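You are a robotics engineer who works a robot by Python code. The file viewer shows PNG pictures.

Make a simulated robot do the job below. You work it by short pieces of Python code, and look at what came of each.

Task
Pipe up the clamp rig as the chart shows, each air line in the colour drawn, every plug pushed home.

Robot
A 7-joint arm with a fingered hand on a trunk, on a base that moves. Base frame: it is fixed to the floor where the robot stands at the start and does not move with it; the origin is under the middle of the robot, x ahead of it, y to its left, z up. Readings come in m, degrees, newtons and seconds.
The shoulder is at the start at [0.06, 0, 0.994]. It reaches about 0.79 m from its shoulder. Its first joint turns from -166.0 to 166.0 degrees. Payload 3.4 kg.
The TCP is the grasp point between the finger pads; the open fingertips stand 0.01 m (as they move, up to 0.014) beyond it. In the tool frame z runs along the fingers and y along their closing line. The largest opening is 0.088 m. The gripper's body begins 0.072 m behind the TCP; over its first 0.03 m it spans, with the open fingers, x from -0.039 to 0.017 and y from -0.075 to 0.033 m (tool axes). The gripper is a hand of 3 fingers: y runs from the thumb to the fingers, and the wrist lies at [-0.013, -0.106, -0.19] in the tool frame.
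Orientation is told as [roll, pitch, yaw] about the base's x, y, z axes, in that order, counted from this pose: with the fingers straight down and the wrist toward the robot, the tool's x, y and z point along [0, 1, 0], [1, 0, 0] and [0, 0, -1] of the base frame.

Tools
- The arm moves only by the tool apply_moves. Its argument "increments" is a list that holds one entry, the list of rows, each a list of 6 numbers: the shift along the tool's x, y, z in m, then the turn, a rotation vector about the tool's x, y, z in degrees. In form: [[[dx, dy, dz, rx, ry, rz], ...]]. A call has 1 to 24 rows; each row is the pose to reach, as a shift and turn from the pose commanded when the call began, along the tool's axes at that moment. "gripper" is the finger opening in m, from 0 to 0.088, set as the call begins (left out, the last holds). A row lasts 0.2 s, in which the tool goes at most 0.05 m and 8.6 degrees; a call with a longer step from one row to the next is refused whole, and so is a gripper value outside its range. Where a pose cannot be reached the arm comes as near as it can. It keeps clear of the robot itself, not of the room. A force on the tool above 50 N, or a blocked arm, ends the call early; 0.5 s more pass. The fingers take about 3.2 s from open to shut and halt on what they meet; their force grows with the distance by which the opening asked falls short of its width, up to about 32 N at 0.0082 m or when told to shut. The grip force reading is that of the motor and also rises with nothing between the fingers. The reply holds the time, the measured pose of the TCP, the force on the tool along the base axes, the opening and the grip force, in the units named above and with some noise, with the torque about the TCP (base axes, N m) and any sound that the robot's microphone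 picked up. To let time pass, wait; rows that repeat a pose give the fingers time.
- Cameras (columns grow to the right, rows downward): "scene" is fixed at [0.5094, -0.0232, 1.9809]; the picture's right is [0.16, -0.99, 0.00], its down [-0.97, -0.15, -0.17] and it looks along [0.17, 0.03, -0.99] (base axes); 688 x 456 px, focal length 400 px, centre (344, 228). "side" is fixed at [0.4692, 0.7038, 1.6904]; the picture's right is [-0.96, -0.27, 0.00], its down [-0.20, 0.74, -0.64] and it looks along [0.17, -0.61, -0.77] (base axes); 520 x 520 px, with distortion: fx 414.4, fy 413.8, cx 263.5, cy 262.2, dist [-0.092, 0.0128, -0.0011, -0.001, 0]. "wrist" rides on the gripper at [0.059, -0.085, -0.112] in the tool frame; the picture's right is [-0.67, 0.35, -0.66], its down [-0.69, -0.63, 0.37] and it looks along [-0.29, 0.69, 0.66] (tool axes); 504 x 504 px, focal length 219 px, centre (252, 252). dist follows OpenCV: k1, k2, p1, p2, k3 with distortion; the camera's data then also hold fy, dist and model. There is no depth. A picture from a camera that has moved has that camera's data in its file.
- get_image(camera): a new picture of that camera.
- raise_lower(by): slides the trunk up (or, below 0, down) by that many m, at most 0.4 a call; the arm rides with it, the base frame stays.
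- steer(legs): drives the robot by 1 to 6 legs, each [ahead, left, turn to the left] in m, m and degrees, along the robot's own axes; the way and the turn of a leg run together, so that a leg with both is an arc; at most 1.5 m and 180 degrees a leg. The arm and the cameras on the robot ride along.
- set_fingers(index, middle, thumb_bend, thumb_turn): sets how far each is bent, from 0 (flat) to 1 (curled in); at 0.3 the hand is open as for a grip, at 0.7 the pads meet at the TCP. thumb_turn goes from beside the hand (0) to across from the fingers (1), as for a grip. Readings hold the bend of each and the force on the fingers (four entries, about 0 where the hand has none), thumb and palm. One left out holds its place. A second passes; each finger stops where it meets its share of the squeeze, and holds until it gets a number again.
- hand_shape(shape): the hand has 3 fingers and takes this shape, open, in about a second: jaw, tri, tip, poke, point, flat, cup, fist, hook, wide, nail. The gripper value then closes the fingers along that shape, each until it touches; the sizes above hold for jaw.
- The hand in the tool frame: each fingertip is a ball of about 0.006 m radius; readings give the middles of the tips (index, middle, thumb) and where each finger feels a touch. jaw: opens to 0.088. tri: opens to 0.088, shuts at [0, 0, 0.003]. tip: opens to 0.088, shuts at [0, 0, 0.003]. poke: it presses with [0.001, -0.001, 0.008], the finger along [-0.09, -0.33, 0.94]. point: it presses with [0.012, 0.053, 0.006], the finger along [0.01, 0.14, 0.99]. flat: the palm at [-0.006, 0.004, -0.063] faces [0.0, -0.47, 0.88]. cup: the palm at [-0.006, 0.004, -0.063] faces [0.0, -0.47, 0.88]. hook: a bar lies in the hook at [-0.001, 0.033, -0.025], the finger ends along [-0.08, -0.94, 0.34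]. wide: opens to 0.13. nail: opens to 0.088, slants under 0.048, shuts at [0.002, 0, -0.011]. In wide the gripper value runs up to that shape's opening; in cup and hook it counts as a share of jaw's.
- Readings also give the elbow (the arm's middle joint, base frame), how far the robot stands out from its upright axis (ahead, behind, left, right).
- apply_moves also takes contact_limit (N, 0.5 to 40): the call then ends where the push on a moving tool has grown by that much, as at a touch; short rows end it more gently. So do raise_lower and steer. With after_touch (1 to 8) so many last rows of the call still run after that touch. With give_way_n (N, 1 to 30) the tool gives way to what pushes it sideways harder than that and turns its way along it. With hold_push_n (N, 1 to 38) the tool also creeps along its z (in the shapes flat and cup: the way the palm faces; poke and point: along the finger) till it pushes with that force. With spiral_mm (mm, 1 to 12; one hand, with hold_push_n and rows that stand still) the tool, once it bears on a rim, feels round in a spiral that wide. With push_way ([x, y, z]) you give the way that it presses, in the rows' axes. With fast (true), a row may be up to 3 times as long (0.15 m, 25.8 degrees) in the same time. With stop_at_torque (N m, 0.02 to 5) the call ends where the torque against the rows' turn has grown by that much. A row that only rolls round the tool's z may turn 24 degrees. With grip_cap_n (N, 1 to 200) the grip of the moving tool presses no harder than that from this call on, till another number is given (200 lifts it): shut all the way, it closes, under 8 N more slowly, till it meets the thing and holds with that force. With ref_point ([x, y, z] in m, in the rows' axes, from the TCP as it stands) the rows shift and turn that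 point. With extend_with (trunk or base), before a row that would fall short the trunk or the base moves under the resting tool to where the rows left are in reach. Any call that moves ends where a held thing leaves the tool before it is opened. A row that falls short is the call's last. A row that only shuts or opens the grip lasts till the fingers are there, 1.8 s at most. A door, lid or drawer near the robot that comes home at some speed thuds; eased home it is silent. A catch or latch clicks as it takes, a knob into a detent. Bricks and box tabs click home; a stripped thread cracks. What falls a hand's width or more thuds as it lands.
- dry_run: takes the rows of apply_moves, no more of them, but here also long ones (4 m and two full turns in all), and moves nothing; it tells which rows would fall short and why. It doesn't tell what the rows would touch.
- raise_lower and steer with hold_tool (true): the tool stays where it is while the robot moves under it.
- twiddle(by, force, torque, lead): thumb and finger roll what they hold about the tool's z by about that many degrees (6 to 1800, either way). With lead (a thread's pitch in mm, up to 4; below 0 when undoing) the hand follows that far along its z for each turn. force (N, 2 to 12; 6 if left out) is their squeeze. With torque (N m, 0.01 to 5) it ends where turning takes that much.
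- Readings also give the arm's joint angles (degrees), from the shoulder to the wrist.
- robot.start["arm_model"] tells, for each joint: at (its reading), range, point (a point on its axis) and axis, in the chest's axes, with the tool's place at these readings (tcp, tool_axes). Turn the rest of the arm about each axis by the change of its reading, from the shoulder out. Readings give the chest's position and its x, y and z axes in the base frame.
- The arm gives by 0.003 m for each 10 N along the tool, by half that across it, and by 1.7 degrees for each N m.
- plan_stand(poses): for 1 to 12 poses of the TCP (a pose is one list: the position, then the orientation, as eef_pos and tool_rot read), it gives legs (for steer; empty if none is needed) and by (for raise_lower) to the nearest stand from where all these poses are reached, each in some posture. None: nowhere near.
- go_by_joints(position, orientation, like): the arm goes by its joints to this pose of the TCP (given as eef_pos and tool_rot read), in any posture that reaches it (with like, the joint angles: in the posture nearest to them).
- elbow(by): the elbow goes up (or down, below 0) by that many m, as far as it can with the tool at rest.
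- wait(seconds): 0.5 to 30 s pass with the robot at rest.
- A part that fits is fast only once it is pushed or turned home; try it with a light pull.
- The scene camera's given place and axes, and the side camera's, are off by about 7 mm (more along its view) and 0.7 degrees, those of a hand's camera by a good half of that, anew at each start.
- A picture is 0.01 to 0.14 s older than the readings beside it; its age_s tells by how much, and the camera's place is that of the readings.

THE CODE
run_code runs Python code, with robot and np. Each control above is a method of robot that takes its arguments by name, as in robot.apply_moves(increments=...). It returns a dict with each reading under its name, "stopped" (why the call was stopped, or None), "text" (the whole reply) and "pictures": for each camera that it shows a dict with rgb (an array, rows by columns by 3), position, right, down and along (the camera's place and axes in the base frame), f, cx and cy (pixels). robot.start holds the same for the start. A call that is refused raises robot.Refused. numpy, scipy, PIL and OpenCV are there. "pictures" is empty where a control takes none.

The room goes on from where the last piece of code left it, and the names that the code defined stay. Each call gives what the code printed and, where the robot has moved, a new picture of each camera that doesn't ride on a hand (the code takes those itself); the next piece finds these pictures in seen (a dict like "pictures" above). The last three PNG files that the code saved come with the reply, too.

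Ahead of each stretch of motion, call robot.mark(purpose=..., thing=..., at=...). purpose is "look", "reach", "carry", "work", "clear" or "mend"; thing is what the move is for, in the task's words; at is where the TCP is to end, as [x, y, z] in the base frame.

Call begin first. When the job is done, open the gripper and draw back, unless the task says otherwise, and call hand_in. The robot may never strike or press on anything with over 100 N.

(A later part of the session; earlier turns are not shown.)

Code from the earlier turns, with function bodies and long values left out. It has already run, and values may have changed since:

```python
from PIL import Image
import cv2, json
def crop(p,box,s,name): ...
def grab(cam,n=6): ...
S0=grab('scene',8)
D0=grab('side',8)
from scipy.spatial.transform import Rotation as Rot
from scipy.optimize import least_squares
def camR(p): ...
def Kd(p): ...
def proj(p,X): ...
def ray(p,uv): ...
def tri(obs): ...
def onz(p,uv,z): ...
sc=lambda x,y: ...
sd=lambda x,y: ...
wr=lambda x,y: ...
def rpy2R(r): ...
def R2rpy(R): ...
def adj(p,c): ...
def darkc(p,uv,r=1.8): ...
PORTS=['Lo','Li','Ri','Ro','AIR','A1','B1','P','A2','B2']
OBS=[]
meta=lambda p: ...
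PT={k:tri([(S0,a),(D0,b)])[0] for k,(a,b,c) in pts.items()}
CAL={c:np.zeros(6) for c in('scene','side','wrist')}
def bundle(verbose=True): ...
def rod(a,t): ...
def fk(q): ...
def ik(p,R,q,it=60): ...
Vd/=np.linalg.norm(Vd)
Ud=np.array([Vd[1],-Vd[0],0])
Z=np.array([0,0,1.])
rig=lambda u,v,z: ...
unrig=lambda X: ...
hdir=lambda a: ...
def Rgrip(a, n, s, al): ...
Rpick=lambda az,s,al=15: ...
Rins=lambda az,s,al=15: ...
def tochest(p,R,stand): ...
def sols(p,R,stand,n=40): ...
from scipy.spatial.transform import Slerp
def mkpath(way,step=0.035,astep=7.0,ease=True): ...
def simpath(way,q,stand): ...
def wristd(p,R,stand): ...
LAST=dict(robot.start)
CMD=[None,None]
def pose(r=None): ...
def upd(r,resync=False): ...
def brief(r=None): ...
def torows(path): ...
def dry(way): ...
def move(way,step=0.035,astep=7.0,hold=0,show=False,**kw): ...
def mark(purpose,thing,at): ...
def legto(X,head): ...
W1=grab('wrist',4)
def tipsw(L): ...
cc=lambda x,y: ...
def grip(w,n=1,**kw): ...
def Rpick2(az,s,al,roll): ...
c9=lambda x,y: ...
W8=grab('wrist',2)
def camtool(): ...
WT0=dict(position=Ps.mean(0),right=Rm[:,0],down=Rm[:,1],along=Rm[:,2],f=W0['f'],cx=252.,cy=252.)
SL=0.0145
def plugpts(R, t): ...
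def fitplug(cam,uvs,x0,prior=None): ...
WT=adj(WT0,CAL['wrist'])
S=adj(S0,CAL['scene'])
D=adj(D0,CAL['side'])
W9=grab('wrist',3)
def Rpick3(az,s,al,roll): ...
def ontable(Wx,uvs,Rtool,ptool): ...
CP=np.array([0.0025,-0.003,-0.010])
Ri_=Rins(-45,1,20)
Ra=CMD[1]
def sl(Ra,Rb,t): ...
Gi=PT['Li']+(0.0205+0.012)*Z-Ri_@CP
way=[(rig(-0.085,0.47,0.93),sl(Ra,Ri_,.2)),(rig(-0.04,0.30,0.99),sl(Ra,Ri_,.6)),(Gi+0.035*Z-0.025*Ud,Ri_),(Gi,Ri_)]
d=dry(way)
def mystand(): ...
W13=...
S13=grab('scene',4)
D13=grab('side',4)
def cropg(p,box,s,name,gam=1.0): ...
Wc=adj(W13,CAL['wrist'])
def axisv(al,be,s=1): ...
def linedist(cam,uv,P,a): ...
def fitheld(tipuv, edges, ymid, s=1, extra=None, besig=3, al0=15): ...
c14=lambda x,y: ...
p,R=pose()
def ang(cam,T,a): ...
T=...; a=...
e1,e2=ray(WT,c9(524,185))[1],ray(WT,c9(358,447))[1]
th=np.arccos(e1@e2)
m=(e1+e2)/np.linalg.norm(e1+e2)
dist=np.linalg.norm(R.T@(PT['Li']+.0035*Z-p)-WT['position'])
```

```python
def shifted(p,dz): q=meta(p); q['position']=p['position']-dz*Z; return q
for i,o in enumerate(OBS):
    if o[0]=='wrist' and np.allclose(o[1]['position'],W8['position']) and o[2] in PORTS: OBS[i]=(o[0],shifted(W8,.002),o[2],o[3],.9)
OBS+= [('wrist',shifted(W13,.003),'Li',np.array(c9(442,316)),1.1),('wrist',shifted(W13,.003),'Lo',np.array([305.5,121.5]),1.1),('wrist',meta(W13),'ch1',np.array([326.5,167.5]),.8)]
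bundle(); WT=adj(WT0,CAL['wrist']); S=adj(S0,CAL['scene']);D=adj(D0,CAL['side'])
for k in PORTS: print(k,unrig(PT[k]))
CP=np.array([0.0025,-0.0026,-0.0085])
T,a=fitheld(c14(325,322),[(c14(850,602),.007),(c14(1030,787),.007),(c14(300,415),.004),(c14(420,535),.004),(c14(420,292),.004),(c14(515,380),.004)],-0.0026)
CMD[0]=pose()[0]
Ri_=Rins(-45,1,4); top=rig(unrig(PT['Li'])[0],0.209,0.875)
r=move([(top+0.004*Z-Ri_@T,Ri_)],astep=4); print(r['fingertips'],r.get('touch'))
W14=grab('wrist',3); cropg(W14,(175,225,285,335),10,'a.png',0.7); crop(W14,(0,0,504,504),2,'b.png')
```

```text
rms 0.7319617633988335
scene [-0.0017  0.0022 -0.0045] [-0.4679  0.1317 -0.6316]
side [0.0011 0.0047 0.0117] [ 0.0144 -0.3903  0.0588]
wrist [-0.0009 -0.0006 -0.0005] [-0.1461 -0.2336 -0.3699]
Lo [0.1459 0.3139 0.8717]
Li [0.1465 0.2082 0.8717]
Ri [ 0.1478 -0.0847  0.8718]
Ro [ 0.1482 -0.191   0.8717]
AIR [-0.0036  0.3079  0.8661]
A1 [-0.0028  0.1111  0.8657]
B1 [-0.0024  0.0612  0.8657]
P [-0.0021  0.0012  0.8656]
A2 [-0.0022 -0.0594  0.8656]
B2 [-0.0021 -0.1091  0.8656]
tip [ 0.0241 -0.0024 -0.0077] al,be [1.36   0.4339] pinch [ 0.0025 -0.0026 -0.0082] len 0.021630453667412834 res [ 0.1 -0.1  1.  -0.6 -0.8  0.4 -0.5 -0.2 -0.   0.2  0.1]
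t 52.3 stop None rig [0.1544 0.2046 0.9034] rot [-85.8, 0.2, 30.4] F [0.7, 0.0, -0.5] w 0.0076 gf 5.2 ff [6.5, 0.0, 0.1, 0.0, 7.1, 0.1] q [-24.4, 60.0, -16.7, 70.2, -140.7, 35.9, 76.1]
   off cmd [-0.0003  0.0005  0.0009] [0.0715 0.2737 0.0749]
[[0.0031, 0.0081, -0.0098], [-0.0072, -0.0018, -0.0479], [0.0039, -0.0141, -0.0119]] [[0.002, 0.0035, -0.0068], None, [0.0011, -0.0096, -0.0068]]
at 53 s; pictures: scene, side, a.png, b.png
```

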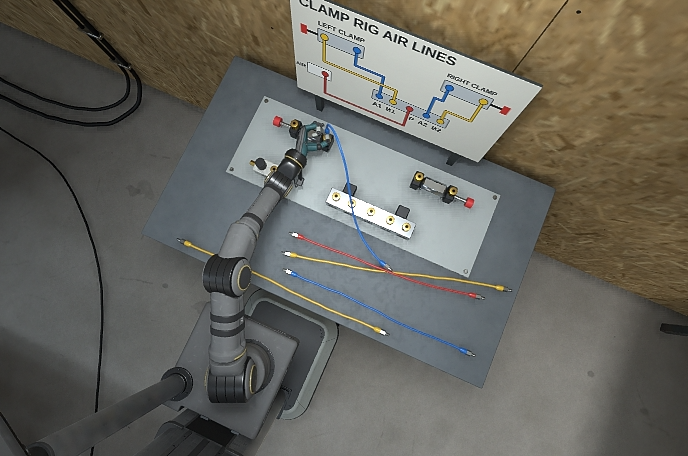

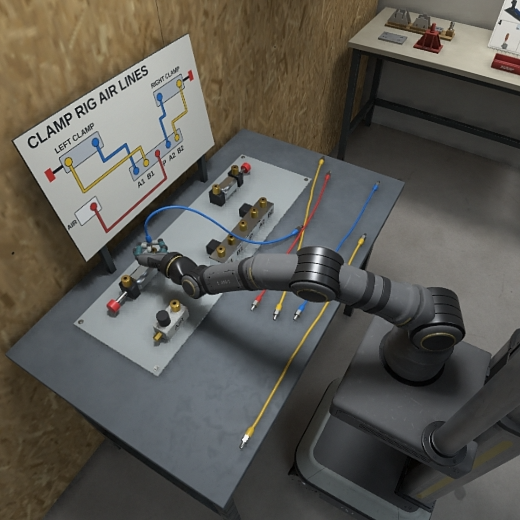

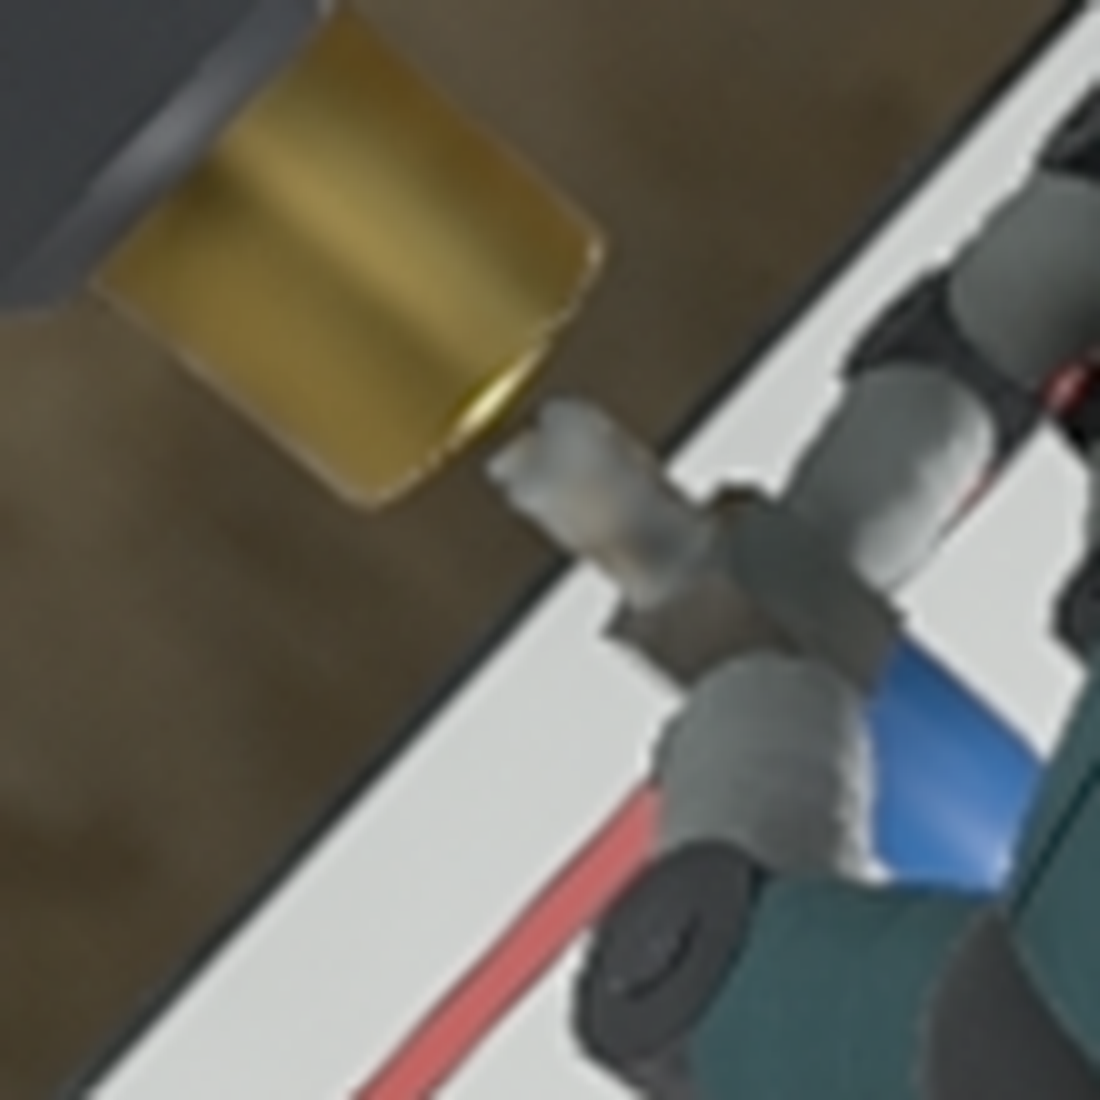

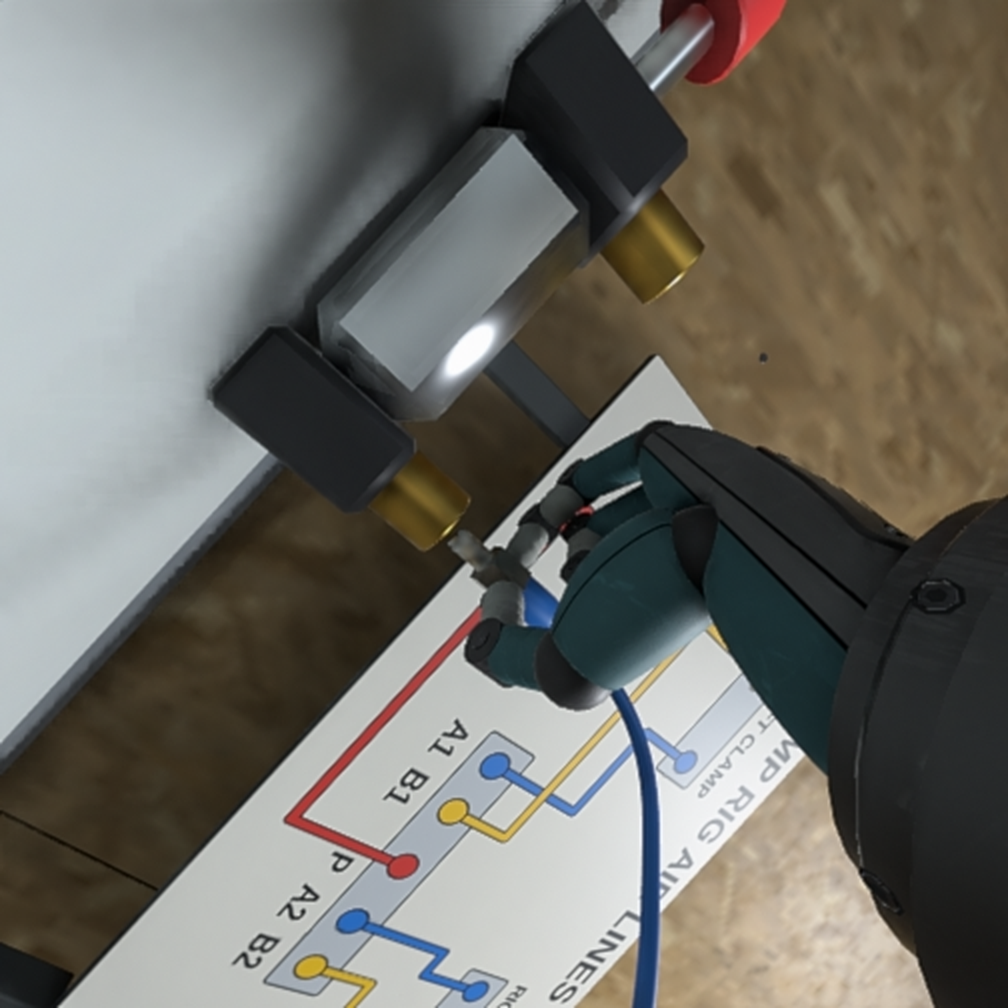

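```python
p,R=CMD
mark('work','blue air line, first plug',p-0.018*Z)
r=move([(p-0.017*Z,R)],step=0.0015,contact_limit=3,show=True); print(r['fingertips'],r.get('touch'))
W15=grab('wrist',3); cropg(W15,(175,225,285,335),10,'a.png',0.7)
```

```text
ENDED stopped in row 8: the force on the tool changed by as much as was asked; the commanded pose now lies on the row's line, as far along as the tool got 0.011599836573032153 0.29258501001747445
clock: 54.7
eef_pos: [0.9499, 0.0923, 0.8971]
tool_rot: [-85.8, 0.2, 30.4]
contact_force: [-0.4, 0.4, 0.4]
torque: [-0.06, 0.04, 0.01]
grip_width: 0.0076
gripper_force: 7.8
shape: nail
bend: [0.74, 1.0, 0.5, 1.0]
finger forces: [8.0, 0.0, 0.0, 0.0, 8.0, 0.0]
fingertips: [[0.0031, 0.0081, -0.0098], [-0.008, -0.0028, -0.0493], [0.0018, -0.0145, -0.0108]]
touch: [[0.0016, 0.004, -0.0071], -, [-0.0008, -0.01, -0.0066]]
joint angles: [-24.2, 61.1, -16.5, 69.7, -140.9, 36.4, 76.4]
elbow: [0.4996, 0.236, 1.0922]
joints allow a turn about the tool's z of: [60.0, -20.0]
trunk travel left (down, up): [-0.467, 0.123]
robot x, y, heading: [0.1994, 0.2175, -14.9]
stands out: [0.771, 0.264, 0.281, 0.272]
chest position: [0.2008, 0.2211, 0.9941]
chest axes: [[0.9672, -0.254, -0.0001], [0.254, 0.9672, -0.0008], [0.0003, 0.0008, 1.0]]
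stopped in row 8: the force on the tool changed by as much as was asked; the commanded pose now lies on the row's line, as far along as the tool got
t 54.7 stop stopped in row 8: the force on the tool changed by as much as was asked; the commanded pose now lies on the row's line, as far along as the tool got rig [0.155  0.2048 0.8971] rot [-85.8, 0.2, 30.4] F [-0.4, 0.4, 0.4] w 0.0076 gf 7.8 ff [8.0, 0.0, 0.0, 0.0, 8.0, 0.0] q [-24.2, 61.1, -16.5, 69.7, -140.9, 36.4, 76.4]
   off cmd [0. 0. 0.] [0. 0. 0.]
[[0.0031, 0.0081, -0.0098], [-0.008, -0.0028, -0.0493], [0.0018, -0.0145, -0.0108]] [[0.0016, 0.004, -0.0071], None, [-0.0008, -0.01, -0.0066]]
at 55 s; pictures: scene, side, a.png
```

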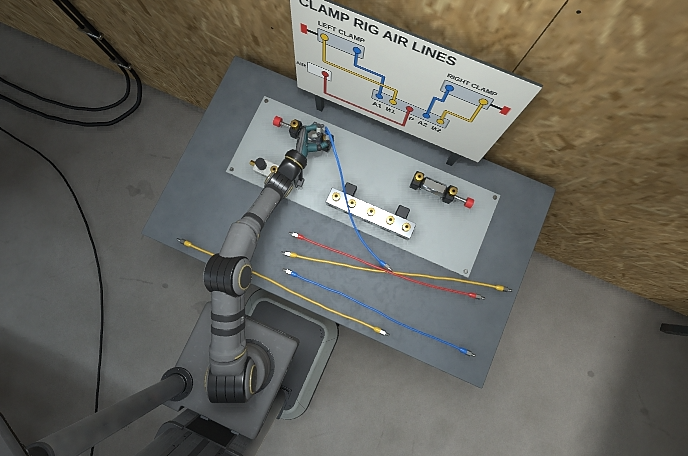

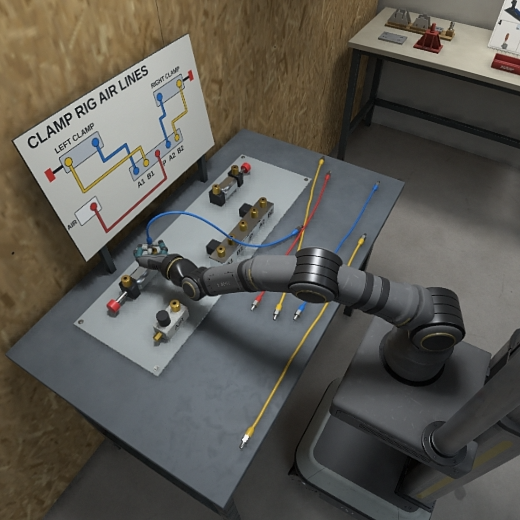

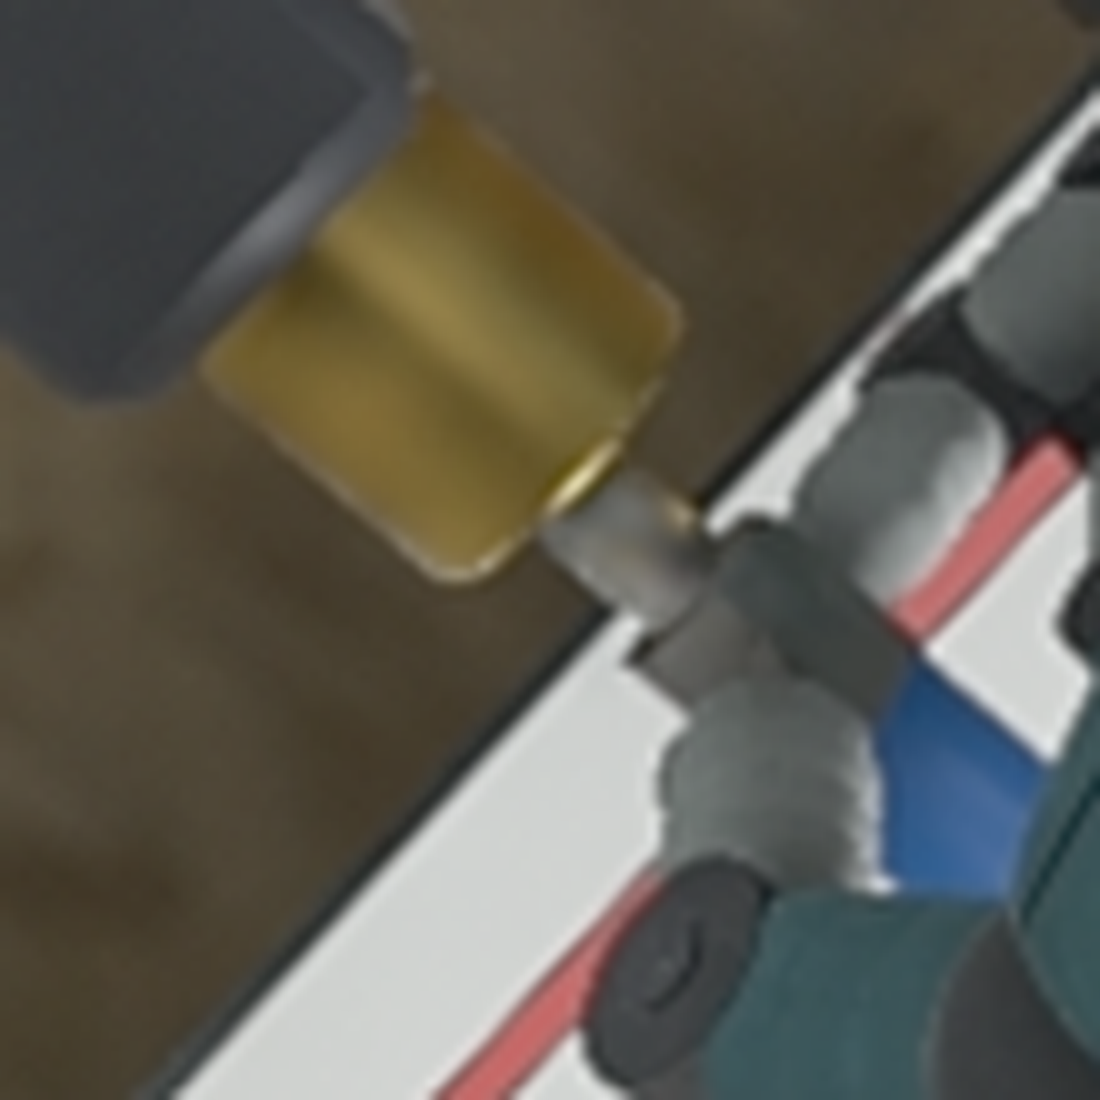

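```python
from scipy.ndimage import map_coordinates, gaussian_filter
def edgepts(Wx,cam,C,a,rad,ss,search=3.0):
    im=Wx['f32']; out=[]
    for s_ in ss:
        c=C+a*s_; v=c-cam['position']; vp=v-(v@a)*a; dd=np.linalg.norm(vp); vp/=dd; n=np.cross(a,vp)
        for sg in(1,-1):
            E=c+rad*(sg*n*np.sqrt(1-(rad/dd)**2)-vp*rad/dd); q=proj(cam,[E,E+.001*a]); t=q[1]-q[0]; t/=np.linalg.norm(t); m=np.array([-t[1],t[0]])
            k=np.arange(-search,search+.01,.1); prof=0
            for w in(-1,0,1):
                xy=q[0]+w*t+k[:,None]*m; prof=prof+np.stack([map_coordinates(im[...,ch],[xy[:,1]-.5,xy[:,0]-.5],order=3) for ch in range(3)],1)/3
            g=np.linalg.norm(np.gradient(prof,axis=0),axis=1); i=g.argmax()
            if 0<i<len(k)-1: out.append((q[0]+k[i]*m,sg,g[i]*10))
    return out
def portfit(Wx,top,rad=0.0115):
    cam=adj(Wx,CAL['wrist']); C=top.copy()
    for it in range(2):
        E=edgepts(Wx,cam,C,Z,rad,np.linspace(-.016,-.003,5),3.5 if it==0 else 1.5); A={1:[],-1:[]}
        for uv,sg,g in E: v=ray(cam,uv)[1]; A[sg].append(np.arctan2(v@Vd,v@Ud))
        a1,a2=np.median(A[1]),np.median(A[-1]); az=(a1+a2)/2; h=abs(a1-a2)/2
        d=rad/np.sin(h); C=cam['position']+d*hdir(np.degrees(az)); C[2]=top[2]
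    return np.degrees(az),h,unrig(cam['position']),C,(np.std(A[1])*219,np.std(A[-1])*219)
for Wx in(W13,W14,W15):
    a1,h1,c,C1,e1=portfit(Wx,PT['Li']+.003*Z); a2,h2,c,C2,e2=portfit(Wx,PT['Lo']+.003*Z)
    du=0.106/(np.tan(np.radians(a2))-np.tan(np.radians(a1)))
    print('Li from both',c[0]+du,c[1]+du*np.tan(np.radians(a1)),'dia',2*du/np.cos(np.radians(a1))*np.sin(h1),2*du/np.cos(np.radians(a2))*np.sin(h2),unrig(C1),unrig(C2),np.round(e1+e2,2),c)
p,R=pose(); print('cam from pose',unrig(p+R@WT['position']),'tip',unrig(p+R@(T-.002*a)))
```

```text
Li from both 0.14728850519921186 0.20796843001207238 dia 0.02236609169551756 0.022766054099166294 [0.1513 0.2074 0.8747] [0.1487 0.3148 0.8747] [0.08 0.1  0.03 0.03] [0.0059 0.2298 0.883 ]
Li from both 0.14715601078021584 0.2089938682125158 dia 0.022630189948914085 0.022732411129458133 [0.1494 0.2087 0.8747] [0.1488 0.3161 0.8747] [0.63 0.05 0.03 0.03] [0.0113 0.2247 0.8516]
numpy/_core/fromnumeric.py:3860: RuntimeWarning: Mean of empty slice.
  return _methods._mean(a, axis=axis, dtype=dtype,
numpy/_core/_methods.py:144: RuntimeWarning: invalid value encountered in scalar divide
  ret = ret.dtype.type(ret / rcount)
numpy/_core/_methods.py:222: RuntimeWarning: Degrees of freedom <= 0 for slice
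  ret = _var(a, axis=axis, dtype=dtype, out=out, ddof=ddof,
numpy/_core/_methods.py:180: RuntimeWarning: invalid value encountered in divide
  arrmean = um.true_divide(arrmean, div, out=arrmean,
numpy/_core/_methods.py:214: RuntimeWarning: invalid value encountered in scalar divide
  ret = ret.dtype.type(ret / rcount)
Li from both nan nan dia nan nan [nan nan nan] [0.1491 0.317  0.8747] [ nan  nan 0.   0.04] [0.0117 0.2262 0.846 ]
cam from pose [0.0119 0.2262 0.8456] tip [0.1467 0.2096 0.8756]
at 55 s; pictures: none, as the robot has not moved
```

```python
S15=grab('scene',6); D15=grab('side',6)
def overlay(pic,cam,box,s,lines,name,gam=1):
    a_=(255*(pic['f32']/255)**gam).clip(0,255).astype(np.uint8)
    im=np.array(Image.fromarray(a_).crop(box).resize(((box[2]-box[0])*s,(box[3]-box[1])*s),Image.BICUBIC))
    for L,col in lines:
        q=((proj(cam,np.array(L))-box[:2])*s).round().astype(np.int32); cv2.polylines(im,[q],False,col,1,cv2.LINE_AA)
    if name: Image.fromarray(im).save(name)
    return im
def circ(C,a,rad):
    e=np.cross(a,[.3,.5,.81]); e/=np.linalg.norm(e); f=np.cross(a,e); return [C+rad*(np.cos(t)*e+np.sin(t)*f) for t in np.linspace(0,2*np.pi,25)]
def cyl(cam,C1,C2,r1,r2,col):
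    a=(C2-C1)/np.linalg.norm(C2-C1); n=np.cross(a,C1-cam['position']); n/=np.linalg.norm(n)
    return [(circ(C1,a,r1),col),(circ(C2,a,r2),col),([C1+r1*n,C2+r2*n],col),([C1-r1*n,C2-r2*n],col)]
def plugl(cam,T,a,col=(255,0,255)): return cyl(cam,T,T-SL*a,.004,.004,col)+cyl(cam,T-(SL+.014)*a,T-(SL+.028)*a,.007,.007,col)+[([T,T-.06*a],col)]
def portl(cam,top,col=(0,255,0)): return cyl(cam,top,top-.02*Z,.0113,.0113,col)+[([top-.003*Z,top+.06*Z],col)]
Tw=p+R@(T-.002*a); aw=R@a; top=PT['Li']+.003*Z
ims=[overlay(D15,D,(130,225,170,265),16,plugl(D,Tw,aw)+portl(D,top),None),overlay(D0,D,(130,225,170,265),16,portl(D,top),None),overlay(S15,S,(308,113,348,153),16,plugl(S,Tw,aw)+portl(S,top),None),overlay(S0,S,(308,113,348,153),16,portl(S,top),None)]
Image.fromarray(np.vstack([np.hstack(ims[:2]),np.hstack(ims[2:])])).save('a.png')
Wc=adj(W15,CAL['wrist']); overlay(W15,Wc,(175,225,285,335),10,plugl(Wc,Tw,aw)+portl(Wc,top),'b.png',.7)
```

```text
at 55 s; pictures: a.png, b.png
```

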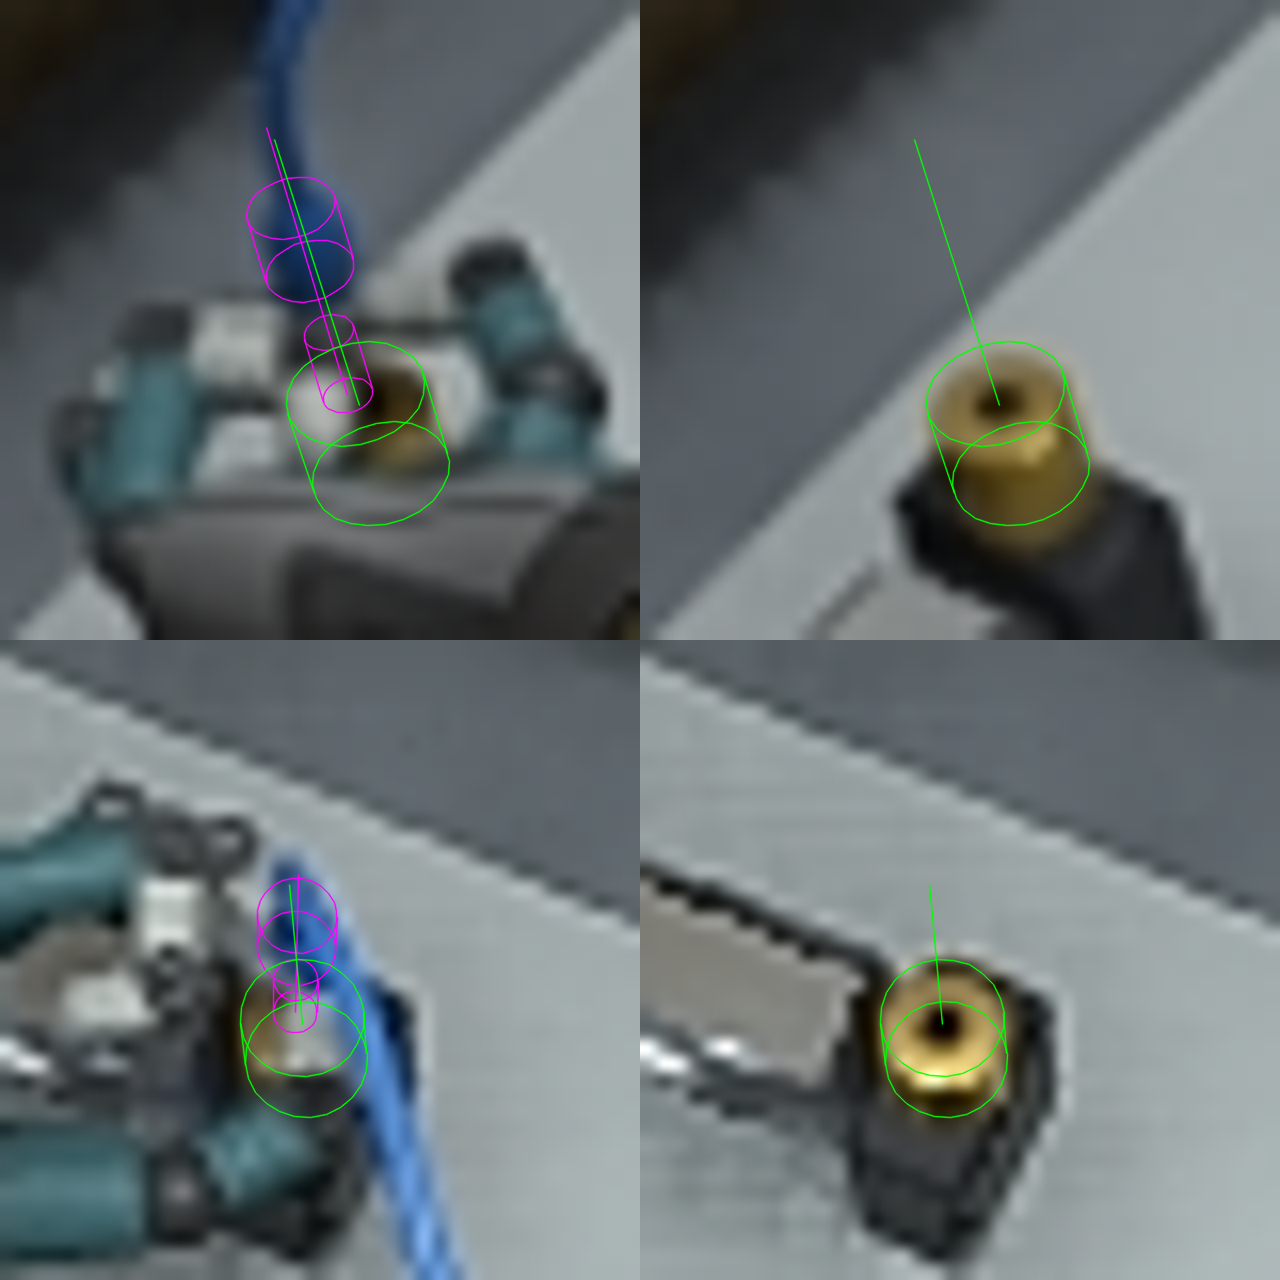

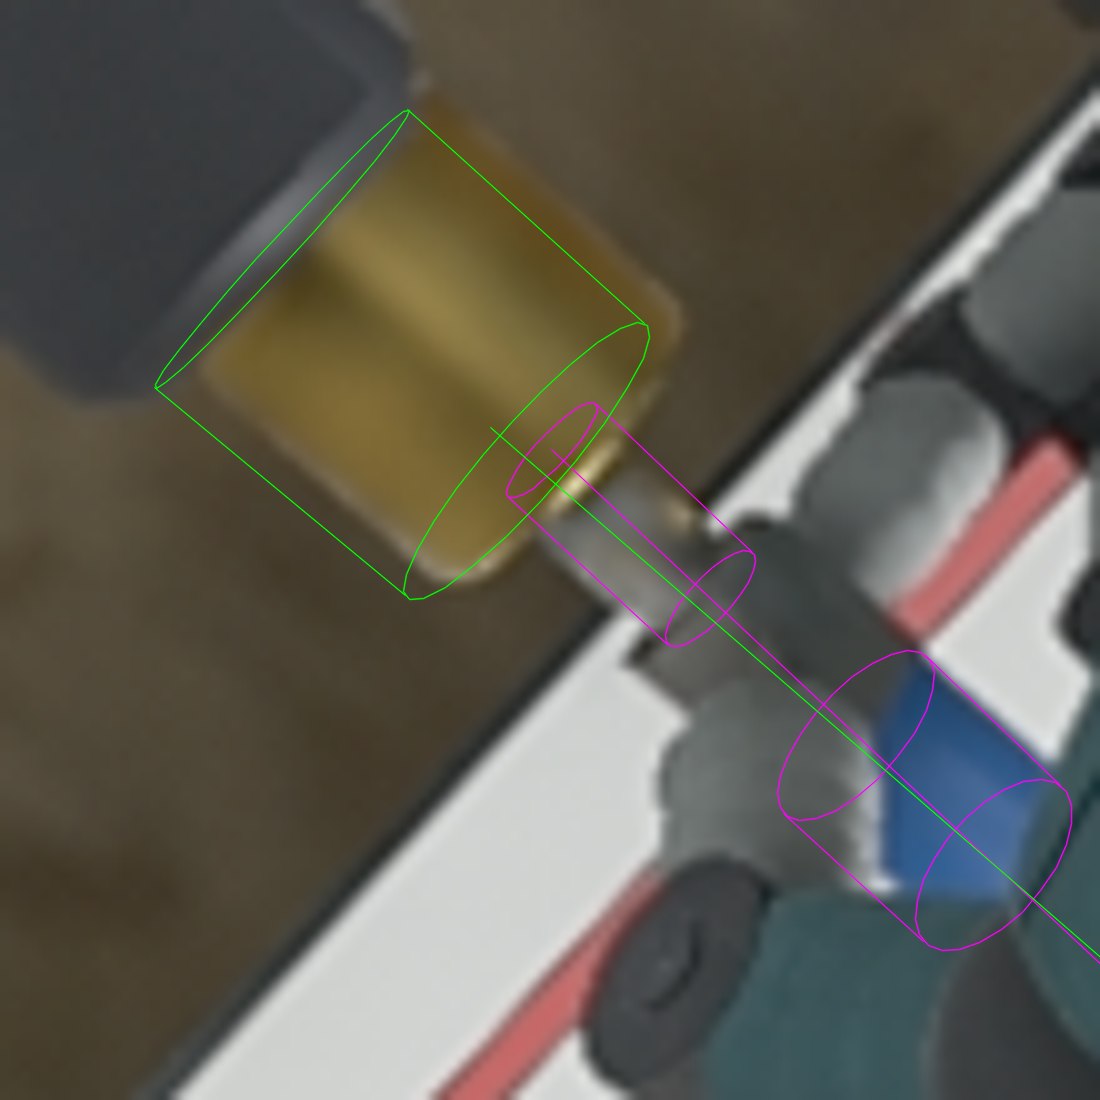

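```python
def push(F,n,shift=np.zeros(3),ns=3,**kw):
    R=CMD[1]; rows=[list(map(float,np.r_[R.T@shift*min(1,(i+1)/ns),0,0,0])) for i in range(n)]
    r=upd(robot.apply_moves(increments=[rows],hold_push_n=F,push_way=[float(x) for x in R.T@(-Z)],**kw)); CMD[0]=pose()[0]
    brief(); print('  meanF',r.get('mean force'),'touch',r.get('touch'),'|',[l for l in r['text'].split('\n') if l.split(':')[0] not in STD]); return r
STD=set(robot.start)|{'touch','mean force',"joints allow a turn about the tool's z of"}
r=push(2,6,0.0016*Vd)
W16=grab('wrist',3); cropg(W16,(175,225,285,335),10,'a.png',0.7)
```

```text
t 56.8 stop None rig [0.1548 0.2039 0.8954] rot [-85.8, 0.2, 30.4] F [-0.3, 0.2, 2.1] w 0.008 gf 5.6 ff [7.1, 0.1, 0.0, 0.0, 7.5, 0.0] q [-24.3, 61.2, -16.5, 69.5, -140.6, 36.4, 76.1]
  meanF [-0.52, -0.12, 1.91] touch [[0.0011, 0.0041, -0.0073], None, [0.0008, -0.0104, -0.0072]] | []
at 57 s; pictures: scene, side, a.png
```

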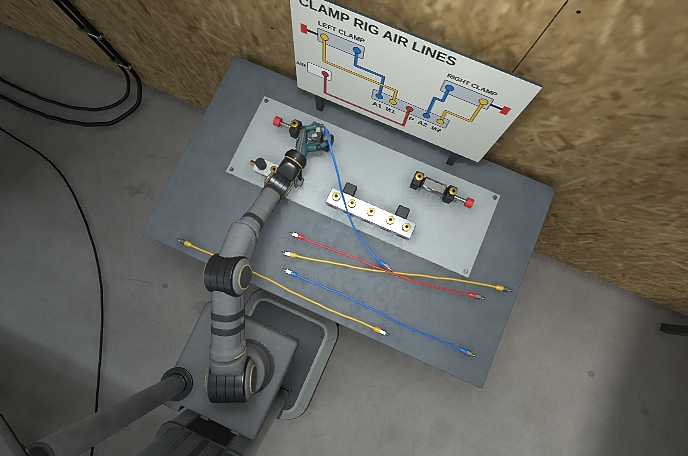

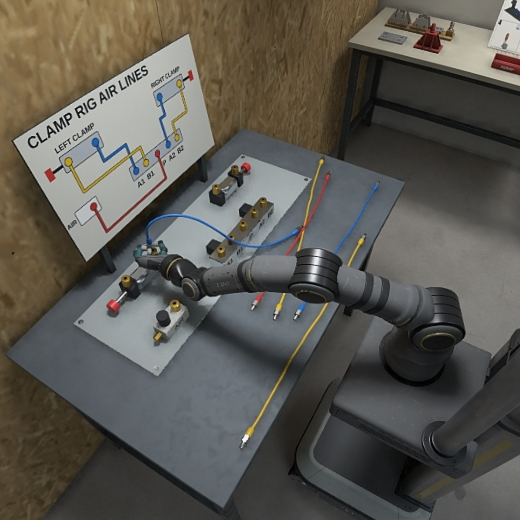

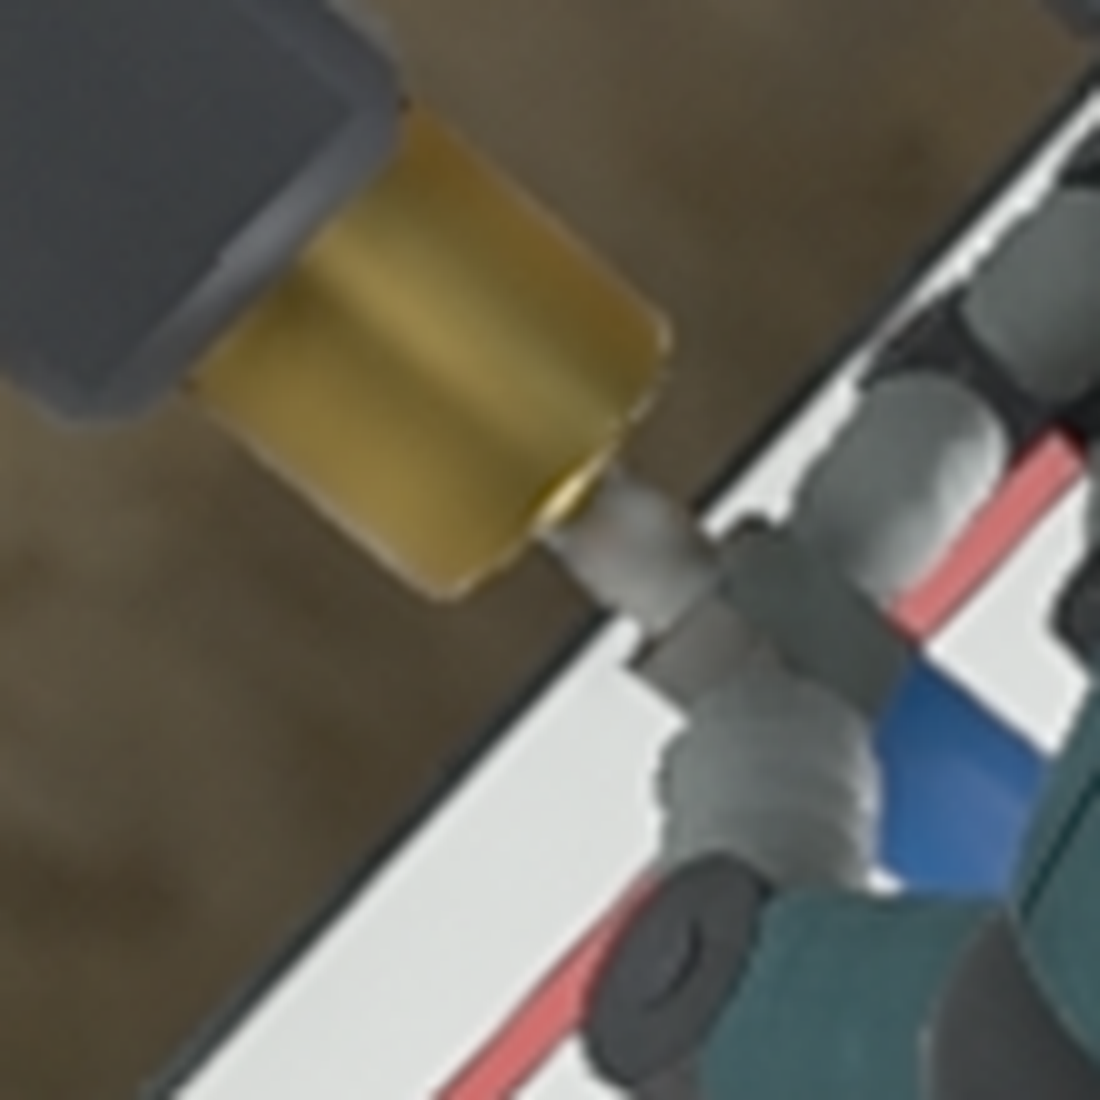

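```python
r=push(2.5,8,-0.002*Ud,4)
W16=grab('wrist',3); cropg(W16,(175,225,285,335),10,'a.png',0.7)
```

```text
t 58.5 stop None rig [0.1543 0.2045 0.8961] rot [-85.8, 0.2, 30.4] F [0.6, 0.2, 2.2] w 0.0084 gf 5.2 ff [6.5, 0.0, 0.0, 0.0, 6.9, 0.0] q [-24.4, 60.9, -16.4, 70.2, -140.9, 36.8, 76.4]
  meanF [0.28, -0.01, 2.01] touch [[0.0042, 0.0044, -0.0069], None, [-0.001, -0.0097, -0.0071]] | []
at 59 s; pictures: scene, side, a.png
```

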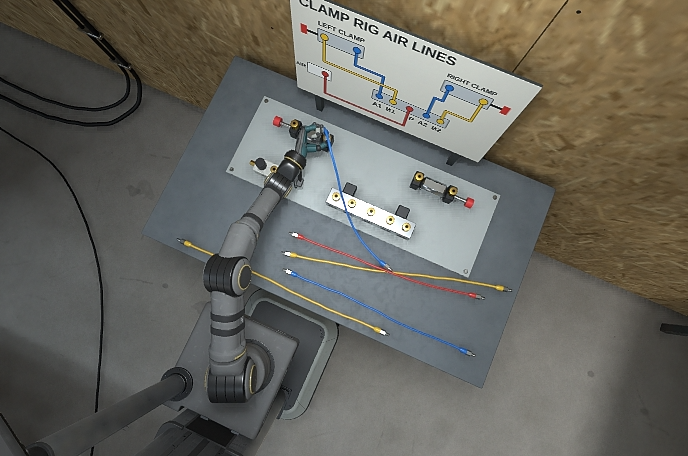

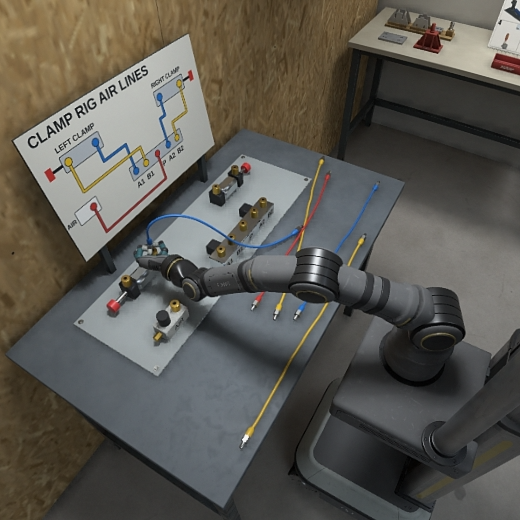

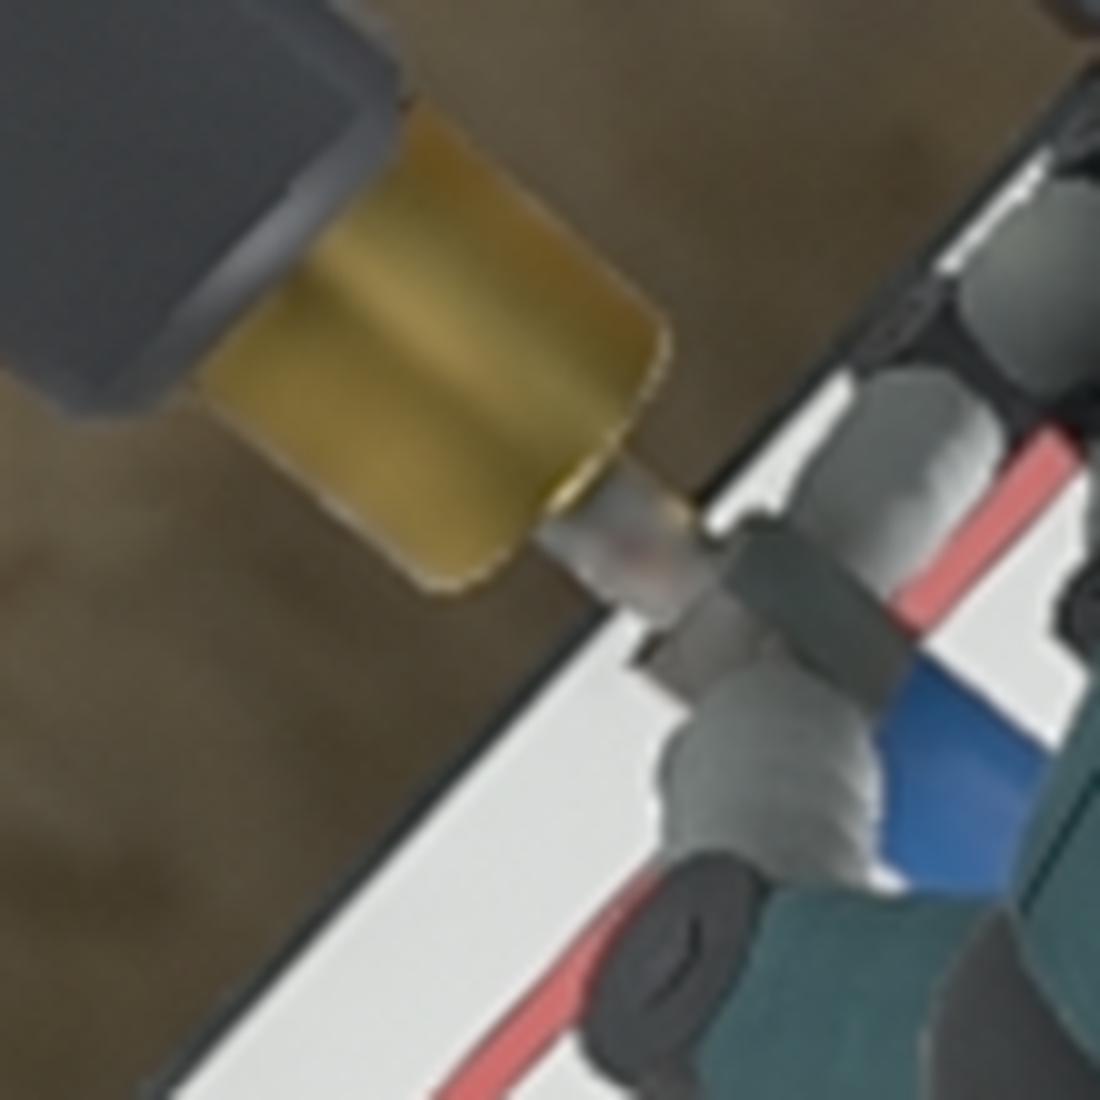

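```python
r=push(4,4,spiral_mm=4)
W16=grab('wrist',3); cropg(W16,(175,225,285,335),10,'a.png',0.7)
```

```text
t 75.4 stop None rig [0.1538 0.2033 0.8917] rot [-85.9, 0.1, 30.4] F [-0.9, 0.8, 5.1] w 0.0075 gf 12.4 ff [11.0, 0.0, 0.1, 0.0, 11.1, 0.0] q [-23.8, 61.3, -15.5, 70.2, -141.5, 37.6, 76.5]
  meanF [0.13, 0.14, 2.13] touch [[0.0023, 0.0039, -0.0058], None, [0.0022, -0.0098, -0.0074]] | ['the tool went since the first touch: [-0.0011, -0.0007, -0.0049]']
at 75 s; pictures: scene, side, a.png
```

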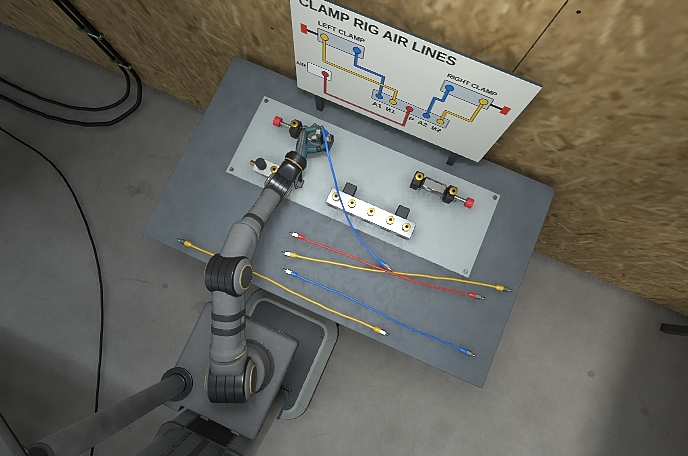

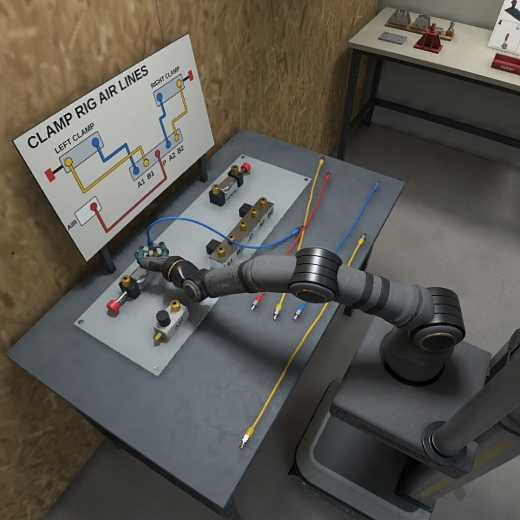

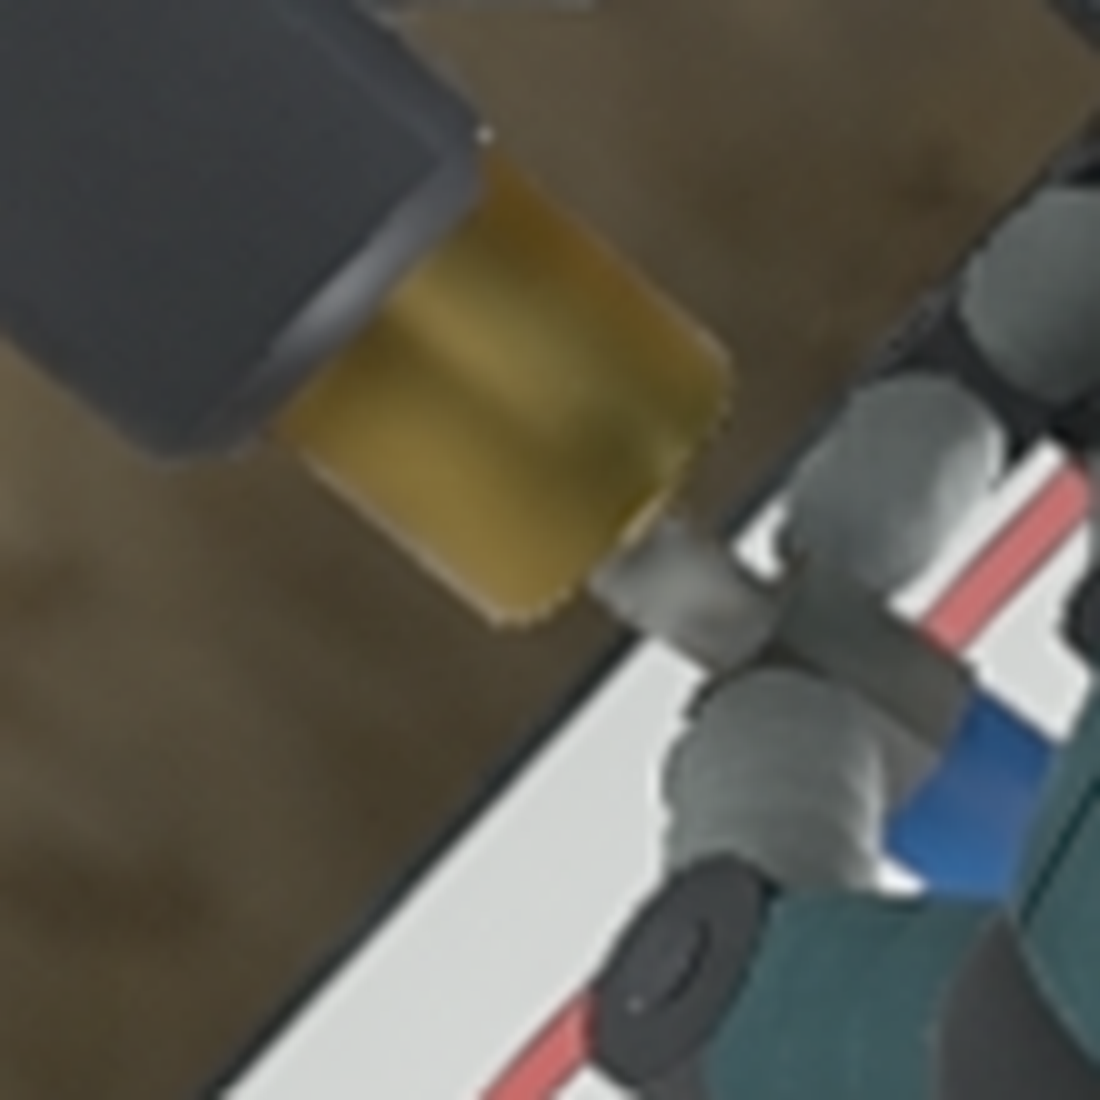

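```python
W17=grab('wrist',8); S17=grab('scene',6); D17=grab('side',6)
def up(pic,box,s,gam=1): return overlay(pic,None,box,s,[],None,gam)
Image.fromarray(np.vstack([np.hstack([up(W17,(215,255,265,305),13,.6),up(W14,(207,245,257,295),13,.6)]),np.hstack([up(W8,(308,321,333,346),26),up(W1,(52,61,77,86),26)])])).save('a.png')
ims=[overlay(D17,D,(130,225,170,265),16,portl(D,top),None),overlay(S17,S,(308,113,348,153),16,portl(S,top),None)]
Image.fromarray(np.hstack(ims)).save('b.png')
Image.fromarray(np.hstack([up(W9,(200,250,240,290),16),up(W8,(235,228,275,268),16)])).save('c.png')
```

```text
at 75 s; pictures: a.png, b.png, c.png
```

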